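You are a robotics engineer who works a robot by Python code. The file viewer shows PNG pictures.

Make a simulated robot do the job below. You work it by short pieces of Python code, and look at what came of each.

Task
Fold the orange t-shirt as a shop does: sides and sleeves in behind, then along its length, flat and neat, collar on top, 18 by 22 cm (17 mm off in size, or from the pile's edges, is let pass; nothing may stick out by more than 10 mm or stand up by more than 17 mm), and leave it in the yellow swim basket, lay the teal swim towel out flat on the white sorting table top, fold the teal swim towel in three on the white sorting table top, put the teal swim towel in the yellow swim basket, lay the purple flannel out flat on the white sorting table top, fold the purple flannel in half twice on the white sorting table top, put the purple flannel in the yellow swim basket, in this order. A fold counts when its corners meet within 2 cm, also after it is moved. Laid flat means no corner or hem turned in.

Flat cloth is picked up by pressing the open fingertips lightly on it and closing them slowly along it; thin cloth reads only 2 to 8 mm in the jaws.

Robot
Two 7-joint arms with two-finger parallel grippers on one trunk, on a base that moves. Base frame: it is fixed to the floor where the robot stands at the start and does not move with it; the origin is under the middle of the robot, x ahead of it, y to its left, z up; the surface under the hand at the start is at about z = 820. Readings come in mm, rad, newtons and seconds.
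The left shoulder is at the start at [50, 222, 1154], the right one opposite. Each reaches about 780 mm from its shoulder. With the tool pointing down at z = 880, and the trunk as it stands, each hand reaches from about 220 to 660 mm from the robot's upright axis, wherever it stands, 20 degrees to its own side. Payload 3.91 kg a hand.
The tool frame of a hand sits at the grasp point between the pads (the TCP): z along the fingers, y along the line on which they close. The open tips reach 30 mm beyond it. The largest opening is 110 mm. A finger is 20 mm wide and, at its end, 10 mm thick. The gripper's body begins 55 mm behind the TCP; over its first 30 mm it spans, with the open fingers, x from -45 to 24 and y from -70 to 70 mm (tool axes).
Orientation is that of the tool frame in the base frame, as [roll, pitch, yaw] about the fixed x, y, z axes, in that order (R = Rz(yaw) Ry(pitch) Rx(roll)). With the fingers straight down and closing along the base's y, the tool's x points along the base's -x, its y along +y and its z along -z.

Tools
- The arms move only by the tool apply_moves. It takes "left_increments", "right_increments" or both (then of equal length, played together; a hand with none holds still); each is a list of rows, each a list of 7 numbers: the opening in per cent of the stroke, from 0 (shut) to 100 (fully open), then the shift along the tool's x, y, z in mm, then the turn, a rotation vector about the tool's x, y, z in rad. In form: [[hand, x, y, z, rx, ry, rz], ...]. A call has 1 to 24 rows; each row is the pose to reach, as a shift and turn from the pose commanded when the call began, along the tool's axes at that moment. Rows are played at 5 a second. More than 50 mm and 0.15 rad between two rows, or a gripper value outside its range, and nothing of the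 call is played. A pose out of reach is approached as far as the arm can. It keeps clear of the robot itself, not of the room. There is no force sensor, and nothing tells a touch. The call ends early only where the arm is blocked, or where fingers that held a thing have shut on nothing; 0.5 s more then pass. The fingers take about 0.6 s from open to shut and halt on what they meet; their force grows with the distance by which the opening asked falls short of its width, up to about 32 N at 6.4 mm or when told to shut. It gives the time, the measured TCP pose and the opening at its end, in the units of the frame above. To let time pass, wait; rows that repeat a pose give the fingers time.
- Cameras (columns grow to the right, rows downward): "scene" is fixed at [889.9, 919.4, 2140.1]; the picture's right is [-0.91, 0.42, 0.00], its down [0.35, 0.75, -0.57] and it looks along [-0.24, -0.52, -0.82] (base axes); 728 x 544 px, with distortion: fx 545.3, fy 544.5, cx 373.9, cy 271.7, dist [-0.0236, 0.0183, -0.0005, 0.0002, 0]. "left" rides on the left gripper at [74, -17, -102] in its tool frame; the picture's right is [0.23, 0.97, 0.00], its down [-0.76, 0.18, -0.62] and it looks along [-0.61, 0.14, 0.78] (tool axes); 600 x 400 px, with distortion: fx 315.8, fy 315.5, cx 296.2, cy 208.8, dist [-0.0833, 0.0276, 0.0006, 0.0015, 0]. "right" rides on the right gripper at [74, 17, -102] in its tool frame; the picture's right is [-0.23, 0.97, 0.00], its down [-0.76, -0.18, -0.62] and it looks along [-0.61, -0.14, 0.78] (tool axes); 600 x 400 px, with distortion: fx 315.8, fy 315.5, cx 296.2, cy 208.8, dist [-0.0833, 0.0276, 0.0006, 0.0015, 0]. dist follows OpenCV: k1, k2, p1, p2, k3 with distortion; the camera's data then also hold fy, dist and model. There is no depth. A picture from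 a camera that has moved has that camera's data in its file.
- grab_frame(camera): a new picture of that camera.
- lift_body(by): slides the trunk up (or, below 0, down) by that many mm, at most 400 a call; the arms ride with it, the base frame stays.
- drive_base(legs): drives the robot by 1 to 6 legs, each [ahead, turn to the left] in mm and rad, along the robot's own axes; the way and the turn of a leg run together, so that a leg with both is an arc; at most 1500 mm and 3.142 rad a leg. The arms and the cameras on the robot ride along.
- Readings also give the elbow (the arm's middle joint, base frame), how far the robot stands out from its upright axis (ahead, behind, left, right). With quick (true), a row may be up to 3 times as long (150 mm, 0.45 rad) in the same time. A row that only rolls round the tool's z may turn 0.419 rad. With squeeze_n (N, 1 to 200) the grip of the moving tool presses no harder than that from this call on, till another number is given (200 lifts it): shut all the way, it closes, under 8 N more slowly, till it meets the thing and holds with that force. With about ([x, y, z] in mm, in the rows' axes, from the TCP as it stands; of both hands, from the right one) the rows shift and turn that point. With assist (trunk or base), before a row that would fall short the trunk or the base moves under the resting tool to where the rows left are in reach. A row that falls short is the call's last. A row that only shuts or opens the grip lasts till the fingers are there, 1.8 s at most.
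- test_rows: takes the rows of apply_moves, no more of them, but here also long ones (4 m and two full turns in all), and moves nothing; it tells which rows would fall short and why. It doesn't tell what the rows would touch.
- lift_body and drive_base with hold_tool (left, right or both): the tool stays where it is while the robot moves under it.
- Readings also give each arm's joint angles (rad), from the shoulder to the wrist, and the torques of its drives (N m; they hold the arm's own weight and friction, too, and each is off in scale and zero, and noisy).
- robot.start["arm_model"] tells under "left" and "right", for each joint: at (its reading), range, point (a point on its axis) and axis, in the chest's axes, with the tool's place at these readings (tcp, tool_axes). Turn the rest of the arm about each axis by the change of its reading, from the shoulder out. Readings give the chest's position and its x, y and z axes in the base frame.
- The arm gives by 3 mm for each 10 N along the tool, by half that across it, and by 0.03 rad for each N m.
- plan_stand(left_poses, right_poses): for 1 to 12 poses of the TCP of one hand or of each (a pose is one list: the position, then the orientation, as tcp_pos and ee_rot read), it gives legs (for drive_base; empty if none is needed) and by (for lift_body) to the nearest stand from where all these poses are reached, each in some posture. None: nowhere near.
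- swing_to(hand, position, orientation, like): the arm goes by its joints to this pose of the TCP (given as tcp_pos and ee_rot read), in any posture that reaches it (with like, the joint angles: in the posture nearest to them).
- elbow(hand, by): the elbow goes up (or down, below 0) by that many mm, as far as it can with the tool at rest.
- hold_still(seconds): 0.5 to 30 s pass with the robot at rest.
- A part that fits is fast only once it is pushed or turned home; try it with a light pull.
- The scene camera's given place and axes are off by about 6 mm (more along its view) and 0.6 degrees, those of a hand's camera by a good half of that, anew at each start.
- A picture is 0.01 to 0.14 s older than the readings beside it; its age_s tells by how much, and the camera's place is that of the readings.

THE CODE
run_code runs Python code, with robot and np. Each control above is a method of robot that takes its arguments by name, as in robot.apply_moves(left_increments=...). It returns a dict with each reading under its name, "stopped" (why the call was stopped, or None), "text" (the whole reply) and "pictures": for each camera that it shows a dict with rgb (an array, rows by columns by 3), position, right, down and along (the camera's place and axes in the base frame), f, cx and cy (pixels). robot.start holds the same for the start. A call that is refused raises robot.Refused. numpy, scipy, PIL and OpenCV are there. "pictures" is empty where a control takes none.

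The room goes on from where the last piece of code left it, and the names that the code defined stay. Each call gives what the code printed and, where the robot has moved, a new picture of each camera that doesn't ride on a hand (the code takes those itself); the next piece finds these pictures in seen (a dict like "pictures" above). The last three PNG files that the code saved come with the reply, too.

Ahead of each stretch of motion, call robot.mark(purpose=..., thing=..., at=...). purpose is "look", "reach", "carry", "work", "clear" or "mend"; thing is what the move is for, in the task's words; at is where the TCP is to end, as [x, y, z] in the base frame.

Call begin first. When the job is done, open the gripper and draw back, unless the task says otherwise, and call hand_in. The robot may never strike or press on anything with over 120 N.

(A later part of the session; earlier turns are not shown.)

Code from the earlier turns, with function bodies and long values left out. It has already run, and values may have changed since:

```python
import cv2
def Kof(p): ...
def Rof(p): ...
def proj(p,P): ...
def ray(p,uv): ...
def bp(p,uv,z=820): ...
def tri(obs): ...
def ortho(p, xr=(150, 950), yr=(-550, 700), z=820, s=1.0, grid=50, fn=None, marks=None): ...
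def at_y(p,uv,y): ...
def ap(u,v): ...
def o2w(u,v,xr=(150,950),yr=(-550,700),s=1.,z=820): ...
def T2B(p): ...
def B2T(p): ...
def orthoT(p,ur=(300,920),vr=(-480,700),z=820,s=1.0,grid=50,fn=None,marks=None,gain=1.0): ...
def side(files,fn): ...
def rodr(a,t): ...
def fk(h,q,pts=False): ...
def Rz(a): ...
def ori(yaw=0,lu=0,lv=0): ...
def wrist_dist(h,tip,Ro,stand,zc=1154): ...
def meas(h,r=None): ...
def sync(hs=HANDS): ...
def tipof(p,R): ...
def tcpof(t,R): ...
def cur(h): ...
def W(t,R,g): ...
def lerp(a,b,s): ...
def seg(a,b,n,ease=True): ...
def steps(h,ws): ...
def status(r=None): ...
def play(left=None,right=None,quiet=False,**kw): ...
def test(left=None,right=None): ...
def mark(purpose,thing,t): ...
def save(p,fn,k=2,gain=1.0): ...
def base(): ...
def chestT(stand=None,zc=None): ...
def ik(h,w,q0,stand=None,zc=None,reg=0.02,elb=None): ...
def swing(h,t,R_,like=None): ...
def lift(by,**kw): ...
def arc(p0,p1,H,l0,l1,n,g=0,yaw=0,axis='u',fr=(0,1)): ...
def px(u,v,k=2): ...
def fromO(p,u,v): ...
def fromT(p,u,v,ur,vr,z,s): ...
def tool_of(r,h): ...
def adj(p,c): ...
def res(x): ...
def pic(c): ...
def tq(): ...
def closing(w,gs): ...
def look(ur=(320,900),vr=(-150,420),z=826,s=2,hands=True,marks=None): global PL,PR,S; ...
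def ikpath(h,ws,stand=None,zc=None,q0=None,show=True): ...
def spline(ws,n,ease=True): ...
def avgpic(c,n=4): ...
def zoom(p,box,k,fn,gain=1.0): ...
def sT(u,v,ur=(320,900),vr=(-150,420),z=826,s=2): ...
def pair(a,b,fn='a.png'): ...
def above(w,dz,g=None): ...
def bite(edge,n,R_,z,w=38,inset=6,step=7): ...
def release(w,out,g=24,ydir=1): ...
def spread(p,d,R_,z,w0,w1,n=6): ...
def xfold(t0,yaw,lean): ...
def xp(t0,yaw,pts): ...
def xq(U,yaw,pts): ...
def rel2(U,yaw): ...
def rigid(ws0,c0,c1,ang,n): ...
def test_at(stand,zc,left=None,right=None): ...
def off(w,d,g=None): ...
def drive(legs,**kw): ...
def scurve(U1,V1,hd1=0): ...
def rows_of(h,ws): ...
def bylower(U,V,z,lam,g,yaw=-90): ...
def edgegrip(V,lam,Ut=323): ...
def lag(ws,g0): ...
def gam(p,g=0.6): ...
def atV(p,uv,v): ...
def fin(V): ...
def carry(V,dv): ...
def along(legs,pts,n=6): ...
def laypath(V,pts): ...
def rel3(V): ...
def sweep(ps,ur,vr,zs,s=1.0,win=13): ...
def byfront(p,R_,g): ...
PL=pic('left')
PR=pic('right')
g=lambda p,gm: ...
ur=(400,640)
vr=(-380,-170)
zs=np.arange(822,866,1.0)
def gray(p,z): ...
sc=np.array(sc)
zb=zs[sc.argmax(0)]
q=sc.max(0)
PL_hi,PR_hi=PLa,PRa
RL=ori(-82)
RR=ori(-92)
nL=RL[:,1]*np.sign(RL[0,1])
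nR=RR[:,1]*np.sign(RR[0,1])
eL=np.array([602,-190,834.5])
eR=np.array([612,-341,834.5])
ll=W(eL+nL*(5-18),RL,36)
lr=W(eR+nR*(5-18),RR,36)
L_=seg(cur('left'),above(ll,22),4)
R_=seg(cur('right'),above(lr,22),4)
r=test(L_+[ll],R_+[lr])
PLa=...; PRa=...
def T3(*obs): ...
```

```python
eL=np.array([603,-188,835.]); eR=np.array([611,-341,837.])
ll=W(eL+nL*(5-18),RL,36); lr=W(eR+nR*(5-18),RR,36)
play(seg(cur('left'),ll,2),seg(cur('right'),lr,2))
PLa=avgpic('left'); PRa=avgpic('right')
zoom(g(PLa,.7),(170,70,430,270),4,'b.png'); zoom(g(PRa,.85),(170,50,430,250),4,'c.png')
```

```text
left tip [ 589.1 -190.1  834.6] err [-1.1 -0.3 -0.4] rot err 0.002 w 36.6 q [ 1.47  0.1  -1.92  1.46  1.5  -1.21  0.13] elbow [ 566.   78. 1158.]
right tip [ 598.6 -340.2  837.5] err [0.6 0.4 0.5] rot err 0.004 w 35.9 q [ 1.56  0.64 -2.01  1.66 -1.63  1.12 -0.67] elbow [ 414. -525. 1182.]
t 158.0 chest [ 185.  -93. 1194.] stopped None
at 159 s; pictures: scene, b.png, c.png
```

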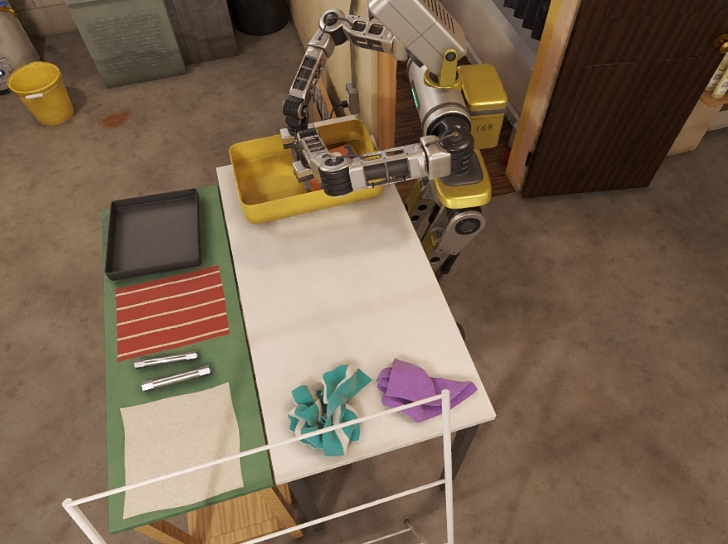

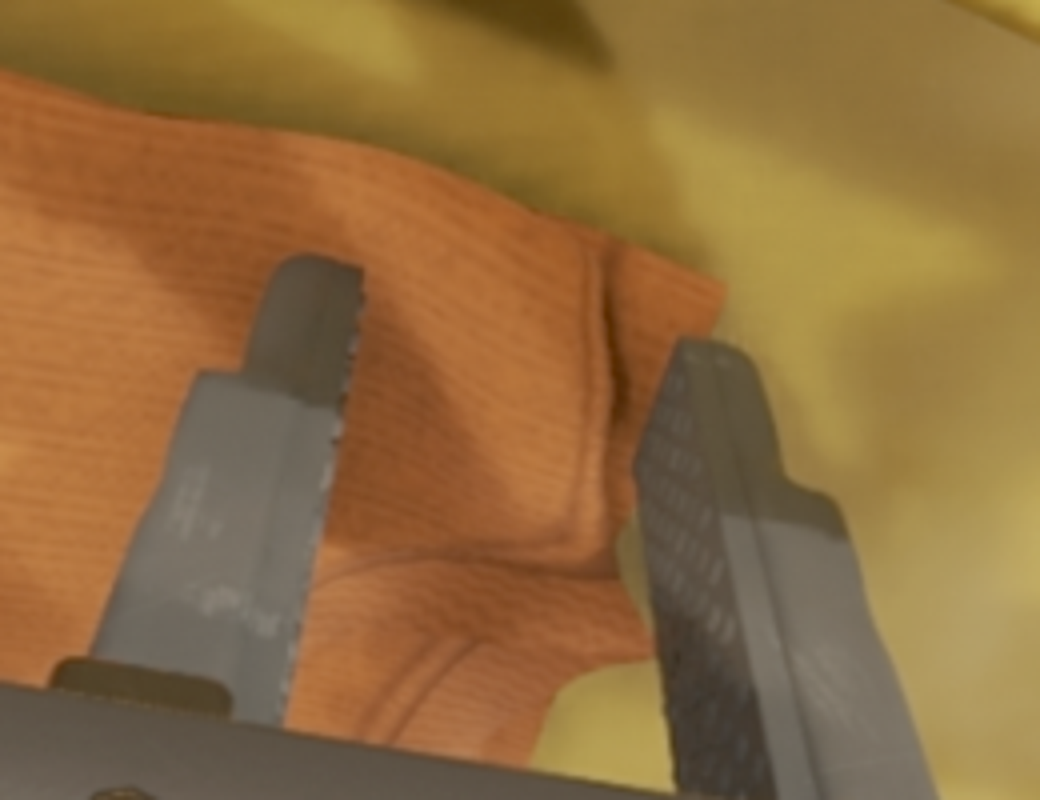

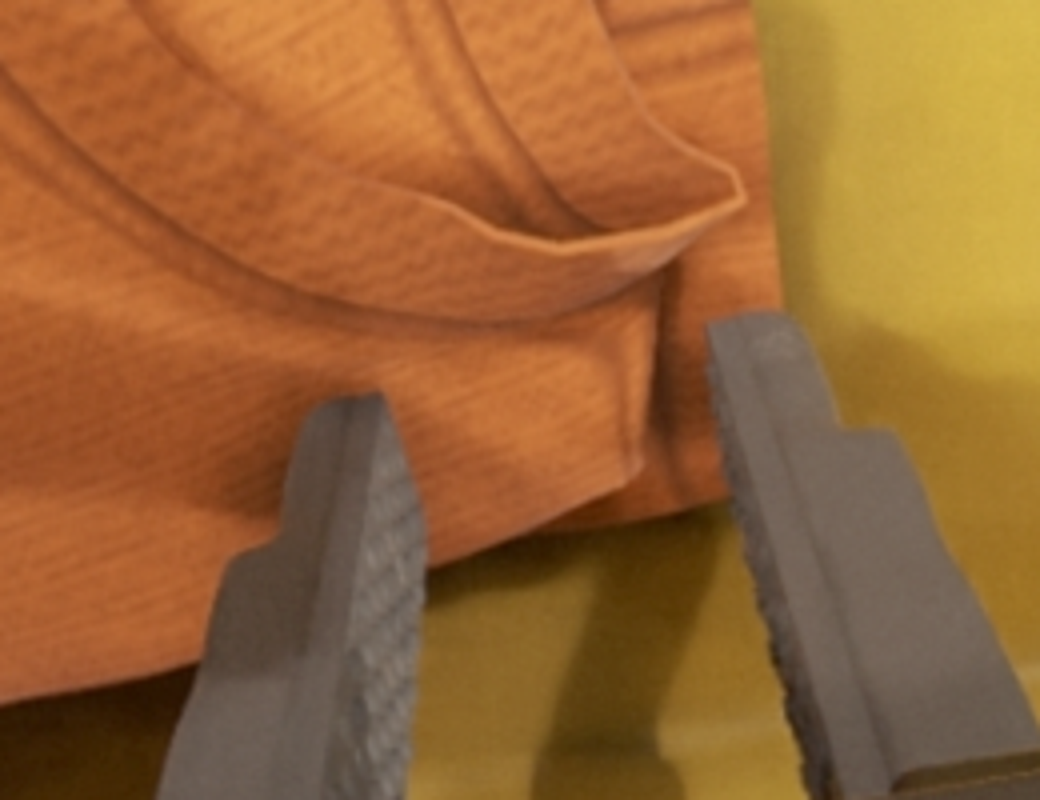

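```python
iL=ll[0]-nL*18; iR=lr[0]-nR*18
fL=lambda g_,dz=0: W(iL+nL*g_/2+[0,0,dz],RL,g_); fR=lambda g_,dz=0: W(iR+nR*g_/2+[0,0,dz],RR,g_)
mark('work','orange t-shirt',iL)
play(lag([fL(g_) for g_ in (29,22,16)],36),lag([fR(g_) for g_ in (29,22,16)],36))
PLa=avgpic('left',2); PRa=avgpic('right',2)
zoom(g(PLa,.7),(170,70,430,270),4,'b.png'); zoom(g(PRa,.85),(170,50,430,250),4,'c.png')
```

```text
left tip [ 579.5 -191.7  835.2] err [-0.8 -0.5  0.2] rot err 0.004 w 14.4 q [ 1.47  0.1  -1.92  1.5   1.49 -1.21  0.17] elbow [ 566.   78. 1158.]
right tip [ 588.8 -340.   837.5] err [0.8 0.2 0.5] rot err 0.005 w 15.9 q [ 1.56  0.67 -2.01  1.71 -1.65  1.12 -0.64] elbow [ 410. -529. 1183.]
t 160.9 chest [ 185.  -93. 1194.] stopped None
at 161 s; pictures: scene, b.png, c.png
```

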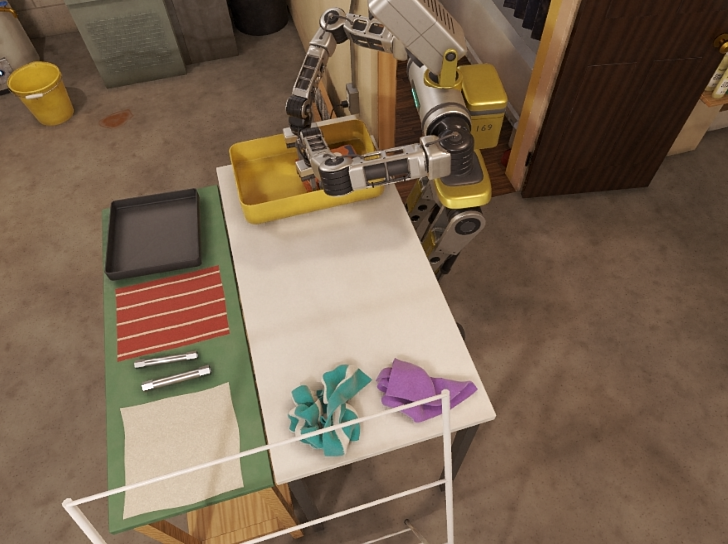

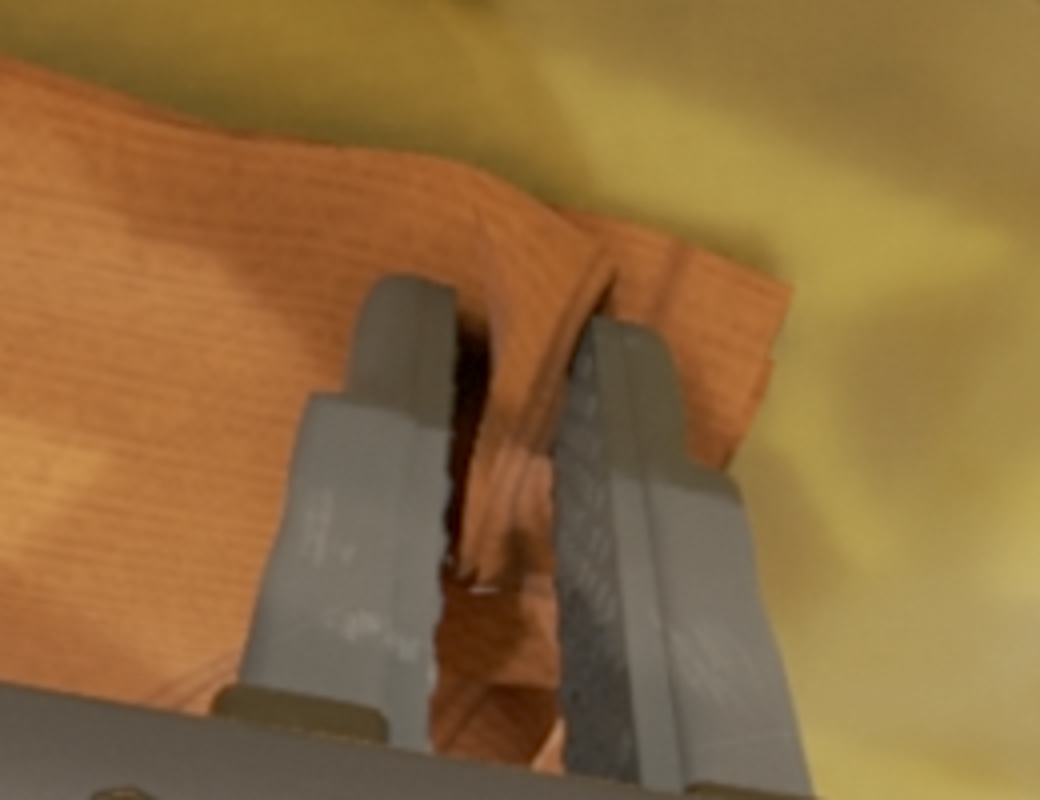

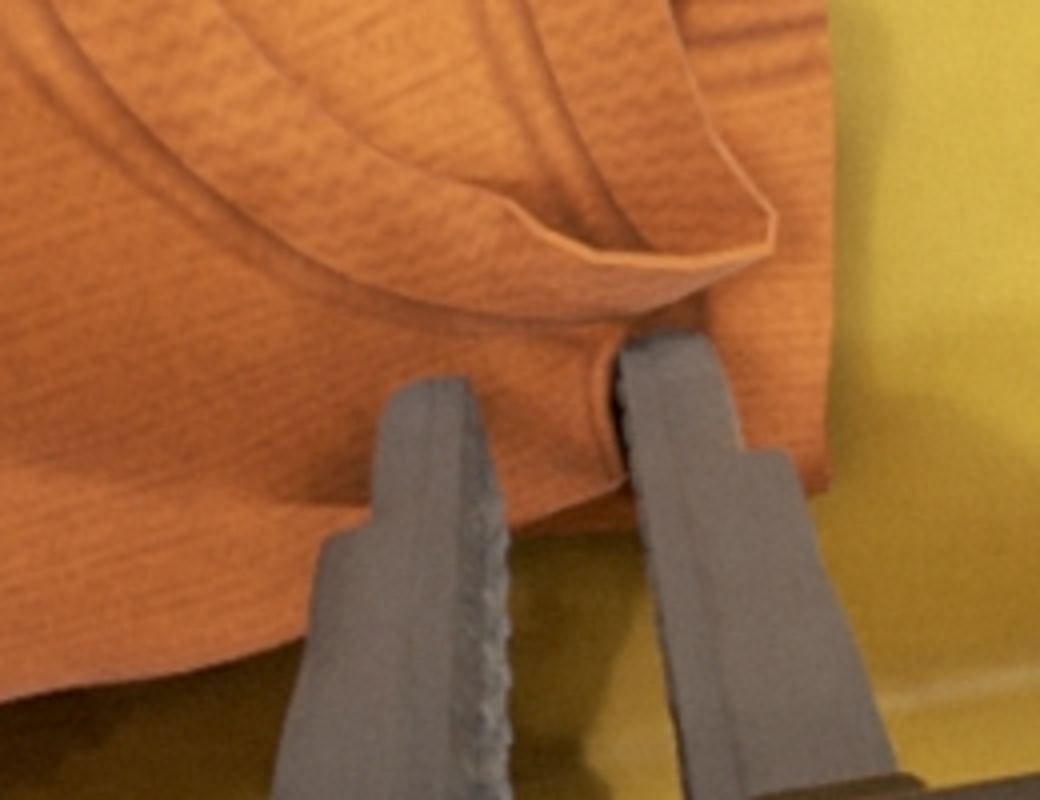

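```python
farR=iR+nR*16
RR2=ori(-92,-3.5)
yR=RR2[:,1]*np.sign(RR2[0,1])
fpt=np.array([farR[0]+4,farR[1],834.6])
lr2=byfront(fpt,RR2,37)
iR=lr2[0]-yR*18.5
print(iR,lr2[0])
mark('mend','orange t-shirt',lr2[0])
cr=cur('right')
R_=[off(cr,[2,0,12],16),W(lr2[0]+[2,0,14],RR2,37),above(lr2,8),lr2]
L_=[fL(9,0.3),fL(5,0.6),fL(3.5,1),fL(3.5,1.5)]; L_=[W(w[0],w[1],g_) for w,g_ in zip(L_,(16,8,0,0))]
play(L_,R_)
PLa=avgpic('left',2); PRa=avgpic('right',2)
zoom(g(PLa,.7),(170,70,430,270),4,'b.png'); zoom(g(PRa,.85),(170,50,430,250),4,'c.png')
```

```text
[ 563.10064741 -339.18522617  832.34258003] [ 581.5548925  -339.83086686  833.47129002]
left tip [ 573.2 -192.1  836.8] err [-0.9 -0.1  0.3] rot err 0.004 w 2.6 q [ 1.48  0.1  -1.92  1.52  1.48 -1.21  0.19] elbow [ 566.   78. 1159.]
right tip [ 582.  -339.4  834.7] err [0.4 0.5 1.2] rot err 0.003 w 37.0 q [ 1.56  0.7  -2.03  1.79 -1.74  1.08 -0.57] elbow [ 402. -538. 1182.]
t 162.2 chest [ 185.  -93. 1194.] stopped None
at 162 s; pictures: scene, b.png, c.png
```

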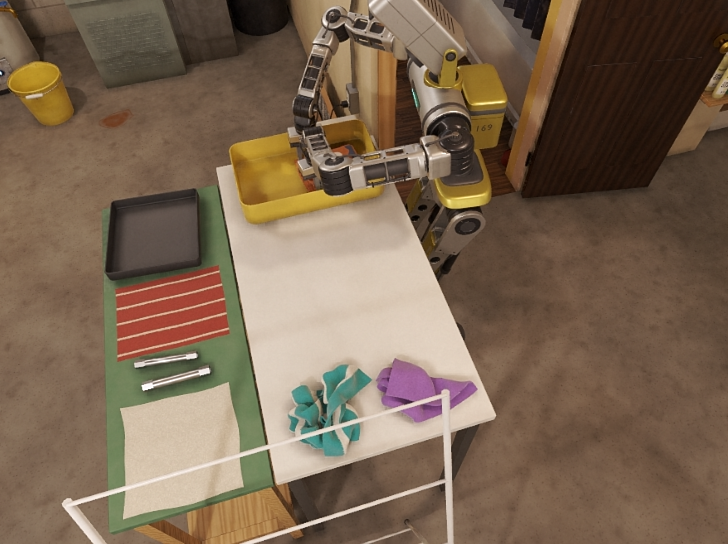

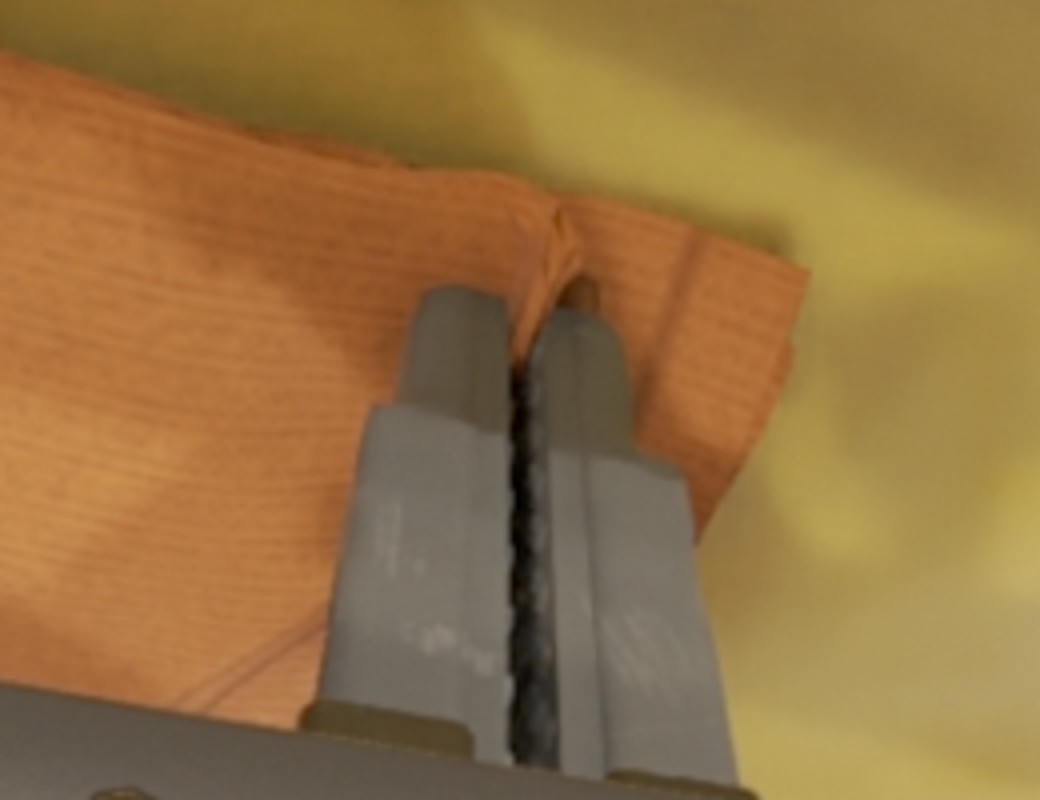

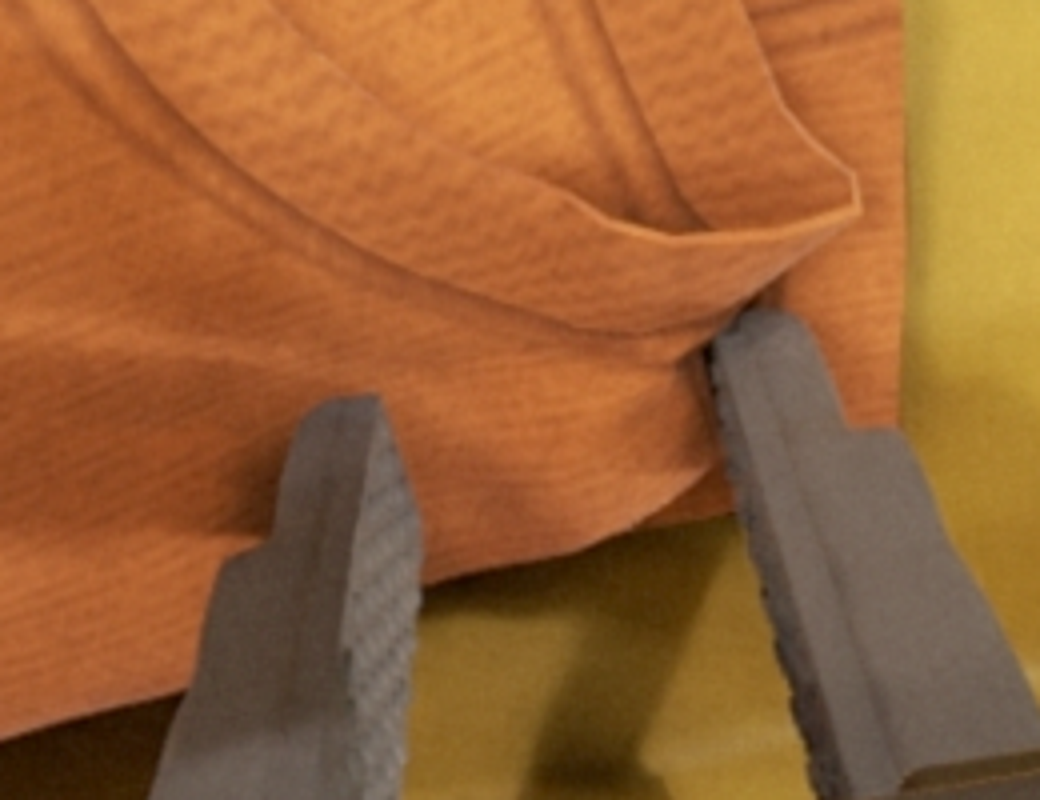

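```python
RR3=ori(-92,-5); yR3=RR3[:,1]*np.sign(RR3[0,1])
fR=lambda g_,dz=0: W(iR+yR3*g_/2+[0,0,dz],RR3,g_)
mark('work','orange t-shirt',iR)
play(None,lag([fR(30,0.4),fR(23,0.8),fR(17,1.4)],37))
PRa=avgpic('right',2)
zoom(g(PRa,.85),(170,50,430,250),4,'c.png')
```

```text
left tip [ 573.1 -192.2  836.7] err [-1.  -0.1  0.2] rot err 0.004 w 2.6 q [ 1.48  0.1  -1.92  1.52  1.48 -1.21  0.19] elbow [ 566.   78. 1159.]
right tip [ 572.  -339.6  835.1] err [ 0.5 -0.1  0.6] rot err 0.004 w 15.2 q [ 1.56  0.74 -2.04  1.86 -1.81  1.07 -0.51] elbow [ 394. -544. 1183.]
t 163.5 chest [ 185.  -93. 1194.] stopped None
at 164 s; pictures: scene, c.png
```

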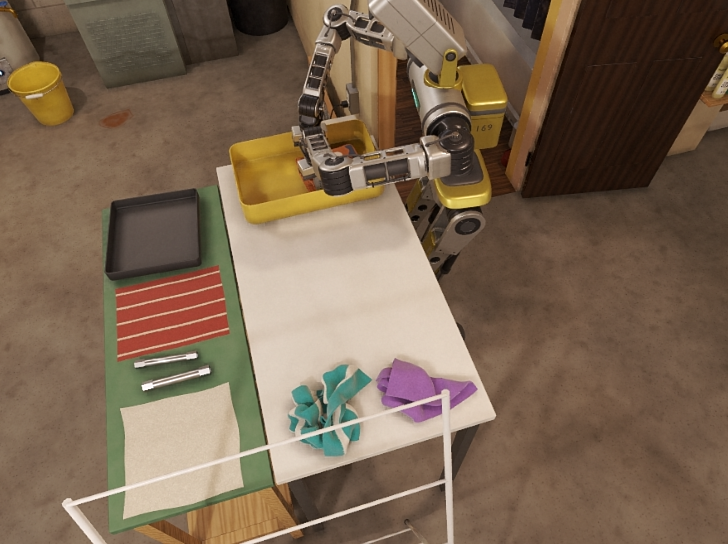

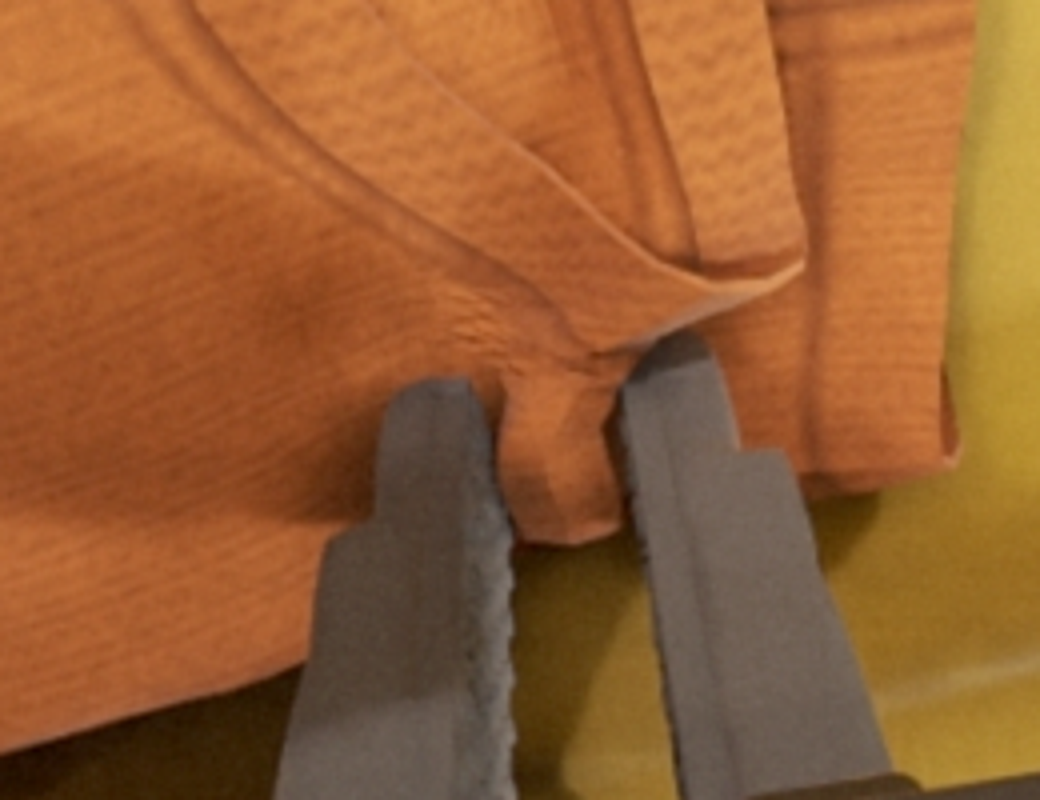

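```python
play(None,[W(fR(10,1.8)[0],RR3,17),W(fR(6,2.2)[0],RR3,8),W(fR(5,2.6)[0],RR3,0),W(fR(5,3.2)[0],RR3,0)])
cl,cr=cur('left'),cur('right')
l1=W([570,-192,862],ori(-83,-8),0); l2=W([575,-191,888],ori(-84,-15),0)
r1=W([564,-340,862],ori(-91,-10),0); r2=W([569,-340,888],ori(-90,-15),0)
l1=W(l1[0],ori(-83,6),0); l2=W(l2[0],ori(-84,12),0); r1=W(r1[0],ori(-91,3),0); r2=W(r2[0],ori(-90,12),0)
L_=spline([cl,l1,l2],4); R_=spline([cr,r1,r2],4)
print(steps('left',L_),steps('right',R_))
r=test(L_+[off(l2,[22,0,0])],R_+[off(r2,[22,0,0])])
if 'every row' in r['text']:
    mark('work','orange t-shirt',l2[0])
    play(L_,R_); look(ur=(350,700),vr=(-430,-100),z=830,s=2)
```

```text
left tip [ 573.2 -192.2  836.6] err [-0.9 -0.2  0.1] rot err 0.004 w 2.6 q [ 1.48  0.1  -1.92  1.52  1.48 -1.21  0.19] elbow [ 566.   78. 1159.]
right tip [ 565.7 -338.6  836. ] err [0.2 0.7 0.3] rot err 0.004 w 7.0 q [ 1.56  0.75 -2.04  1.89 -1.82  1.08 -0.49] elbow [ 392. -546. 1183.]
t 170.0 chest [ 185.  -93. 1194.] stopped None
(np.float64(15.494198443964722), 0.06341838259471844) (np.float64(15.952491051001912), 0.09080989066358075)
every row is in reach
left tip [ 574.1 -191.3  888.8] err [-0.9 -0.3  0.8] rot err 0.003 w 2.6 q [ 1.5   0.13 -1.77  1.41  1.74 -1.38 -0.05] elbow [ 568.   86. 1168.]
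right tip [ 568.4 -339.5  888.1] err [-0.6  0.5  0.1] rot err 0.004 w 6.7 q [ 1.63  0.64 -1.95  1.64 -1.39  1.37 -0.79] elbow [ 415. -525. 1200.]
t 172.1 chest [ 185.  -94. 1194.] stopped None
at 173 s; pictures: scene, b.png, c.png, a.png
```

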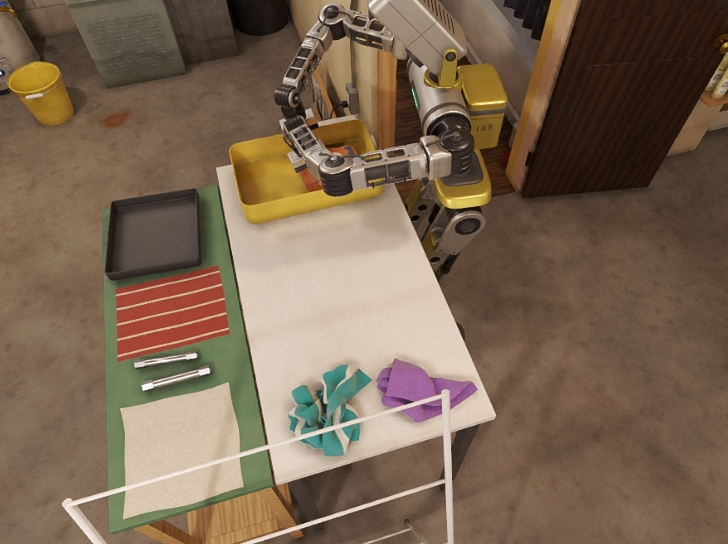

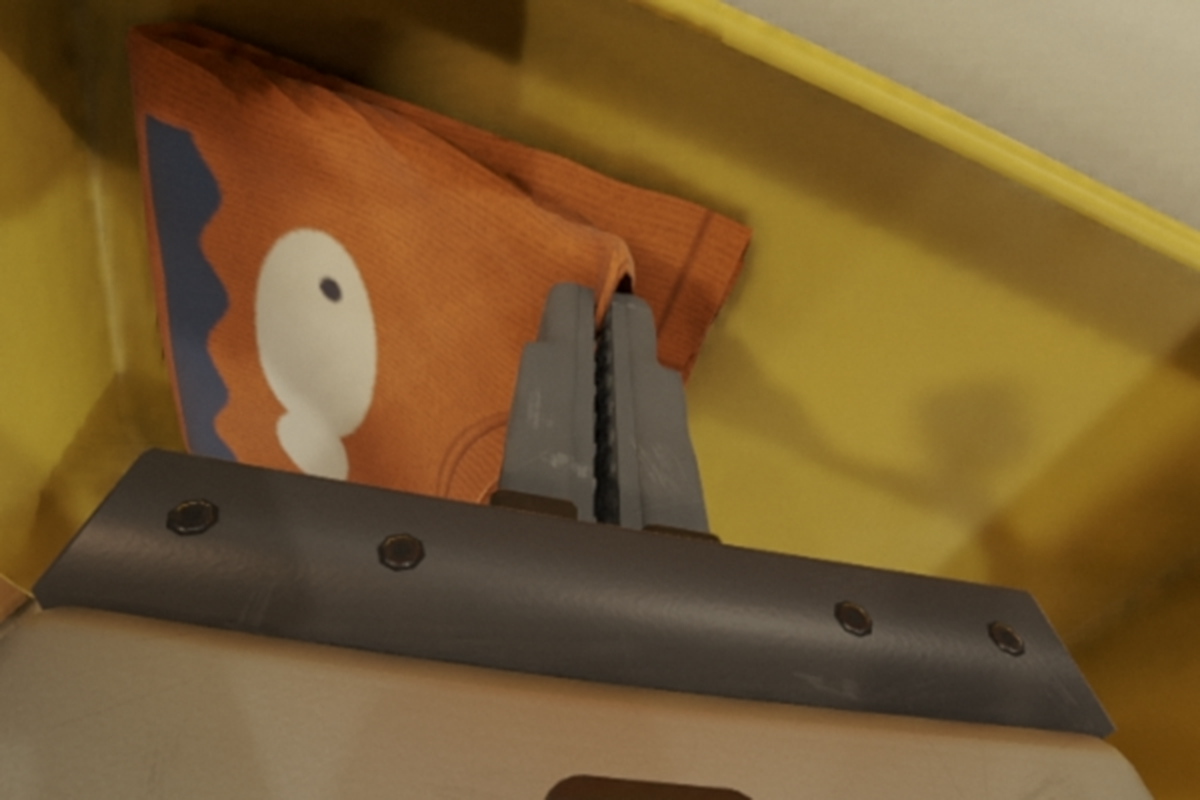

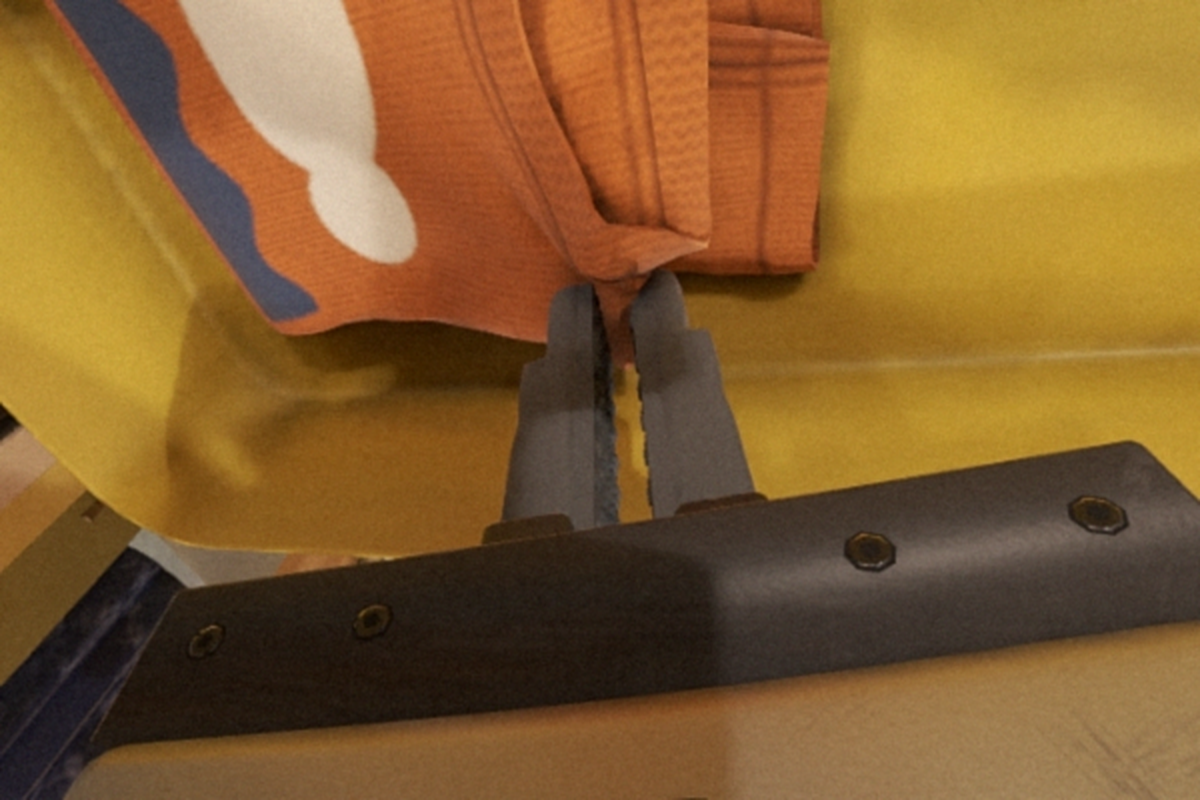

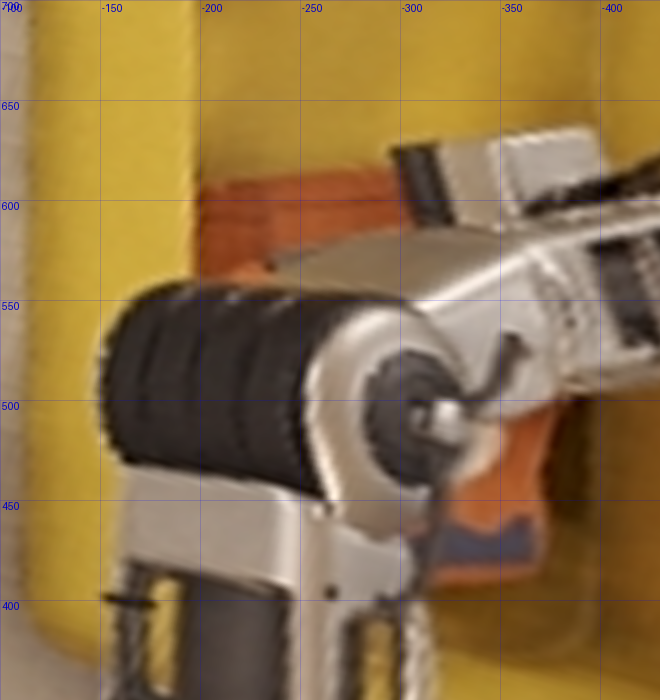

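```python
B=lambda p,uv,z: B2T(bp(p,px(*uv),z)[0]).round(1)
print('hem L',B(PL,(751,231),829.5),'hem R',B(PR,(818,267),831),'fold L',B(PL,(130,33),843),'fold R',B(PR,(282,333),843))
l3=W([598,-190,890],ori(-84,16),0); r3=W([593,-339,890],ori(-90,16),0)
play(seg(cur('left'),l3,4),seg(cur('right'),r3,4)); look(ur=(350,700),vr=(-430,-100),z=830,s=2)
```

```text
hem L [ 607.2 -171.8  829.5] hem R [ 617.3 -363.   831. ] fold L [ 410.1 -183.3  843. ] fold R [ 423.9 -358.8  843. ]
left tip [ 597.1 -190.1  890.3] err [-0.9 -0.1  0.3] rot err 0.005 w 2.6 q [ 1.48  0.1  -1.76  1.23  1.82 -1.43 -0.2 ] elbow [ 567.   77. 1164.]
right tip [ 592.6 -338.9  889.7] err [-0.4  0.1 -0.3] rot err 0.005 w 6.7 q [ 1.6   0.54 -1.93  1.44 -1.32  1.45 -0.9 ] elbow [ 434. -501. 1195.]
t 173.9 chest [ 185.  -94. 1194.] stopped None
at 174 s; pictures: scene, b.png, c.png, a.png
```

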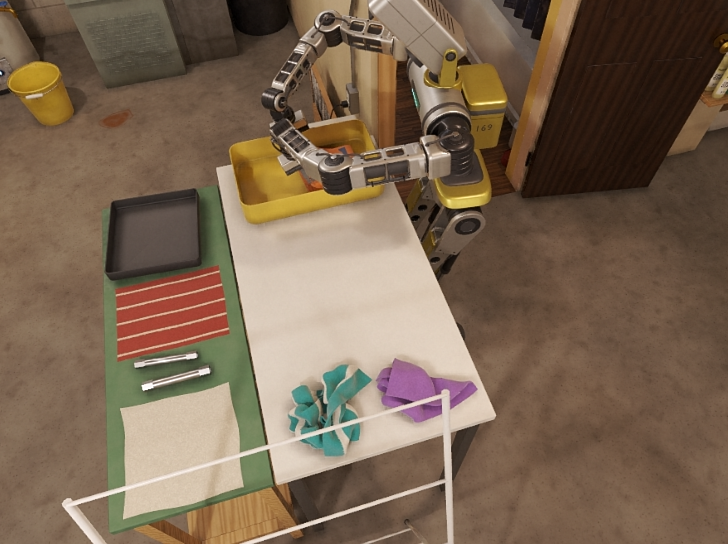

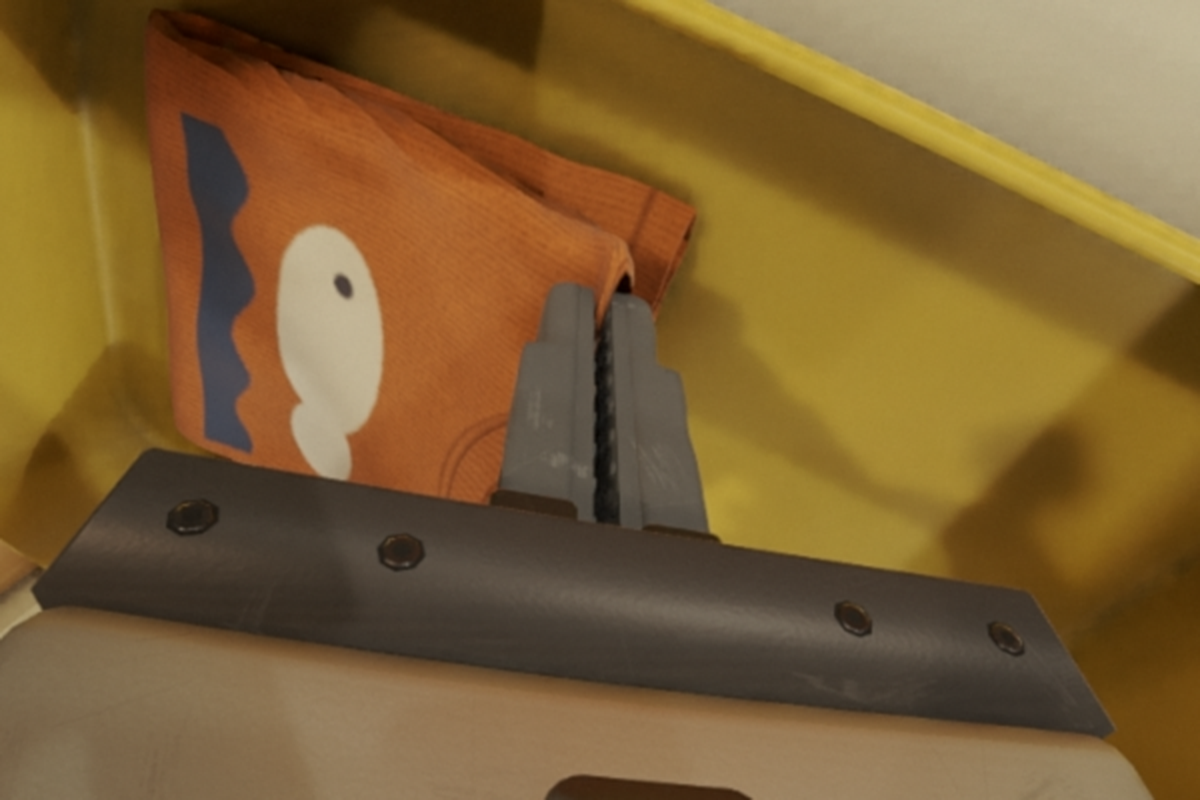

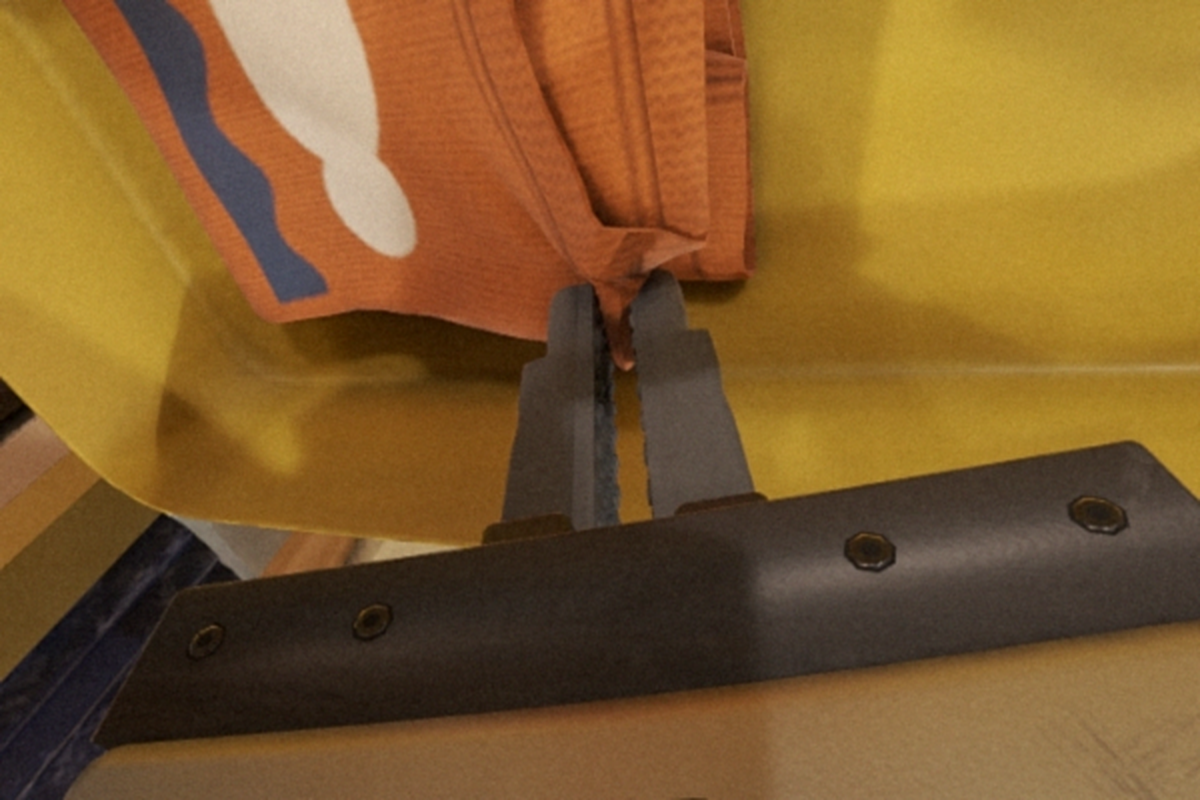

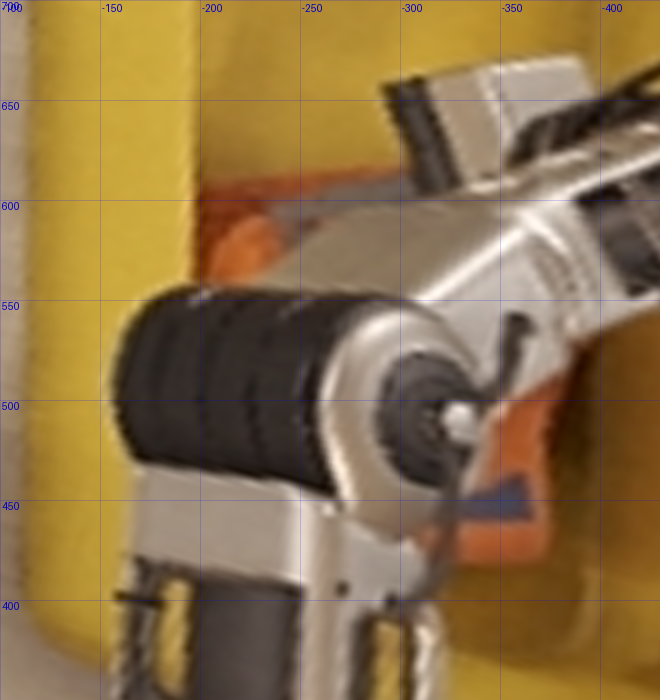

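```python
print('hem L',B(PL,(696,209),829.5),'hem R',B(PR,(753,276),831),'fold L',B(PL,(148,14),843),'fold R',B(PR,(266,321),843))
pair(dict(p=g(PL,.7),ur=(390,650),vr=(-390,-150),z=843,s=3,grid=20),dict(p=PR,ur=(390,650),vr=(-390,-250),z=843,s=3,grid=20),'a.png')
```

```text
hem L [ 608.  -171.3  829.5] hem R [ 617.7 -363.2  831. ] fold L [ 424.  -179.4  843. ] fold R [ 426.1 -358.7  843. ]
at 174 s; pictures: a.png
```

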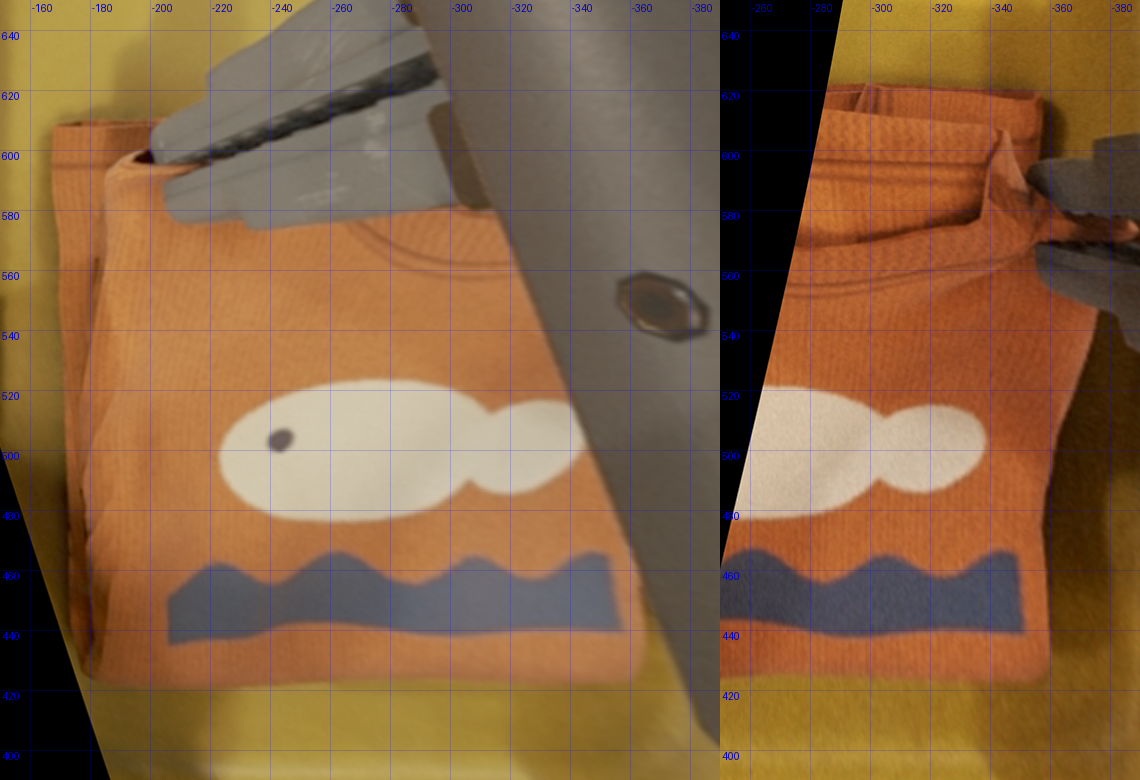

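```python
for lam in (22,28,34):
    l4=W([598,-190,838],ori(-84,lam),0); r4=W([594,-340,840],ori(-90,lam),0)
    L_=seg(cur('left'),l4,4); R_=seg(cur('right'),r4,4)
    test(L_+release(l4,(1,0)),R_+release(r4,(1,0)))
print([j['range'] for j in robot.start['arm_model']['left']['joints']] if 'joints' in robot.start['arm_model']['left'] else robot.start['arm_model']['left'].keys())
```

```text
every row is in reach
every row is in reach
left hand would fall short: row 10, 11 (row 10: the arm is stretched; short by 13.0 mm and 0.0 rad; the last pose is in reach with the trunk moved by -50.0 mm; with assist the robot looks for a place from which the rows are in reach)
dict_keys(['at', 'range', 'point', 'axis', 'slides', 'tcp', 'tool_axes'])
at 175 s; pictures: scene
```

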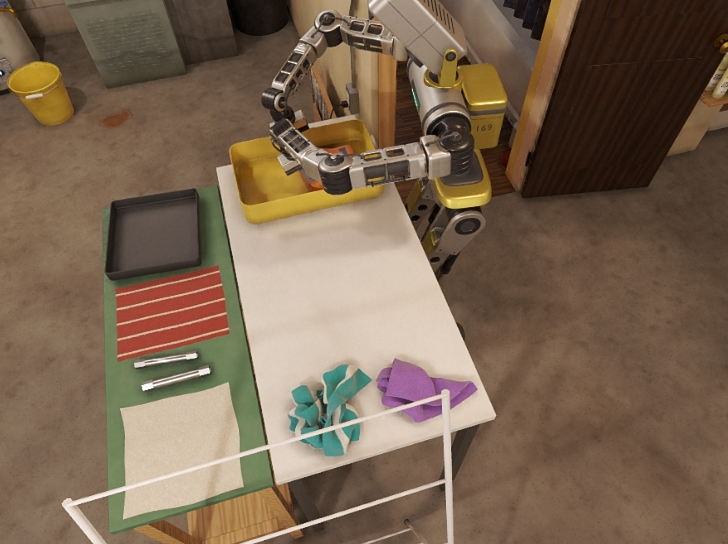

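```python
l4=W([599,-190,840],ori(-84,30),0); r4=W([595,-340,841],ori(-90,30),0)
mark('work','orange t-shirt',l4[0])
play(spline([cur('left'),W([600,-190,862],ori(-84,24),0),l4],4),spline([cur('right'),W([596,-340,862],ori(-90,24),0),r4],4))
look(ur=(350,700),vr=(-430,-100),z=840,s=2)
```

```text
left tip [ 597.7 -189.9  840.2] err [-1.3  0.1  0.2] rot err 0.005 w 2.6 q [ 1.31 -0.04 -1.72  0.78  1.92 -1.57 -0.5 ] elbow [ 548.   37. 1114.]
right tip [ 594.8 -339.5  841.6] err [-0.2  0.5  0.6] rot err 0.003 w 6.7 q [ 1.43  0.33 -1.94  1.   -1.21  1.62 -1.12] elbow [ 462. -448. 1147.]
t 176.0 chest [ 185.  -93. 1194.] stopped None
at 176 s; pictures: scene, b.png, c.png, a.png
```

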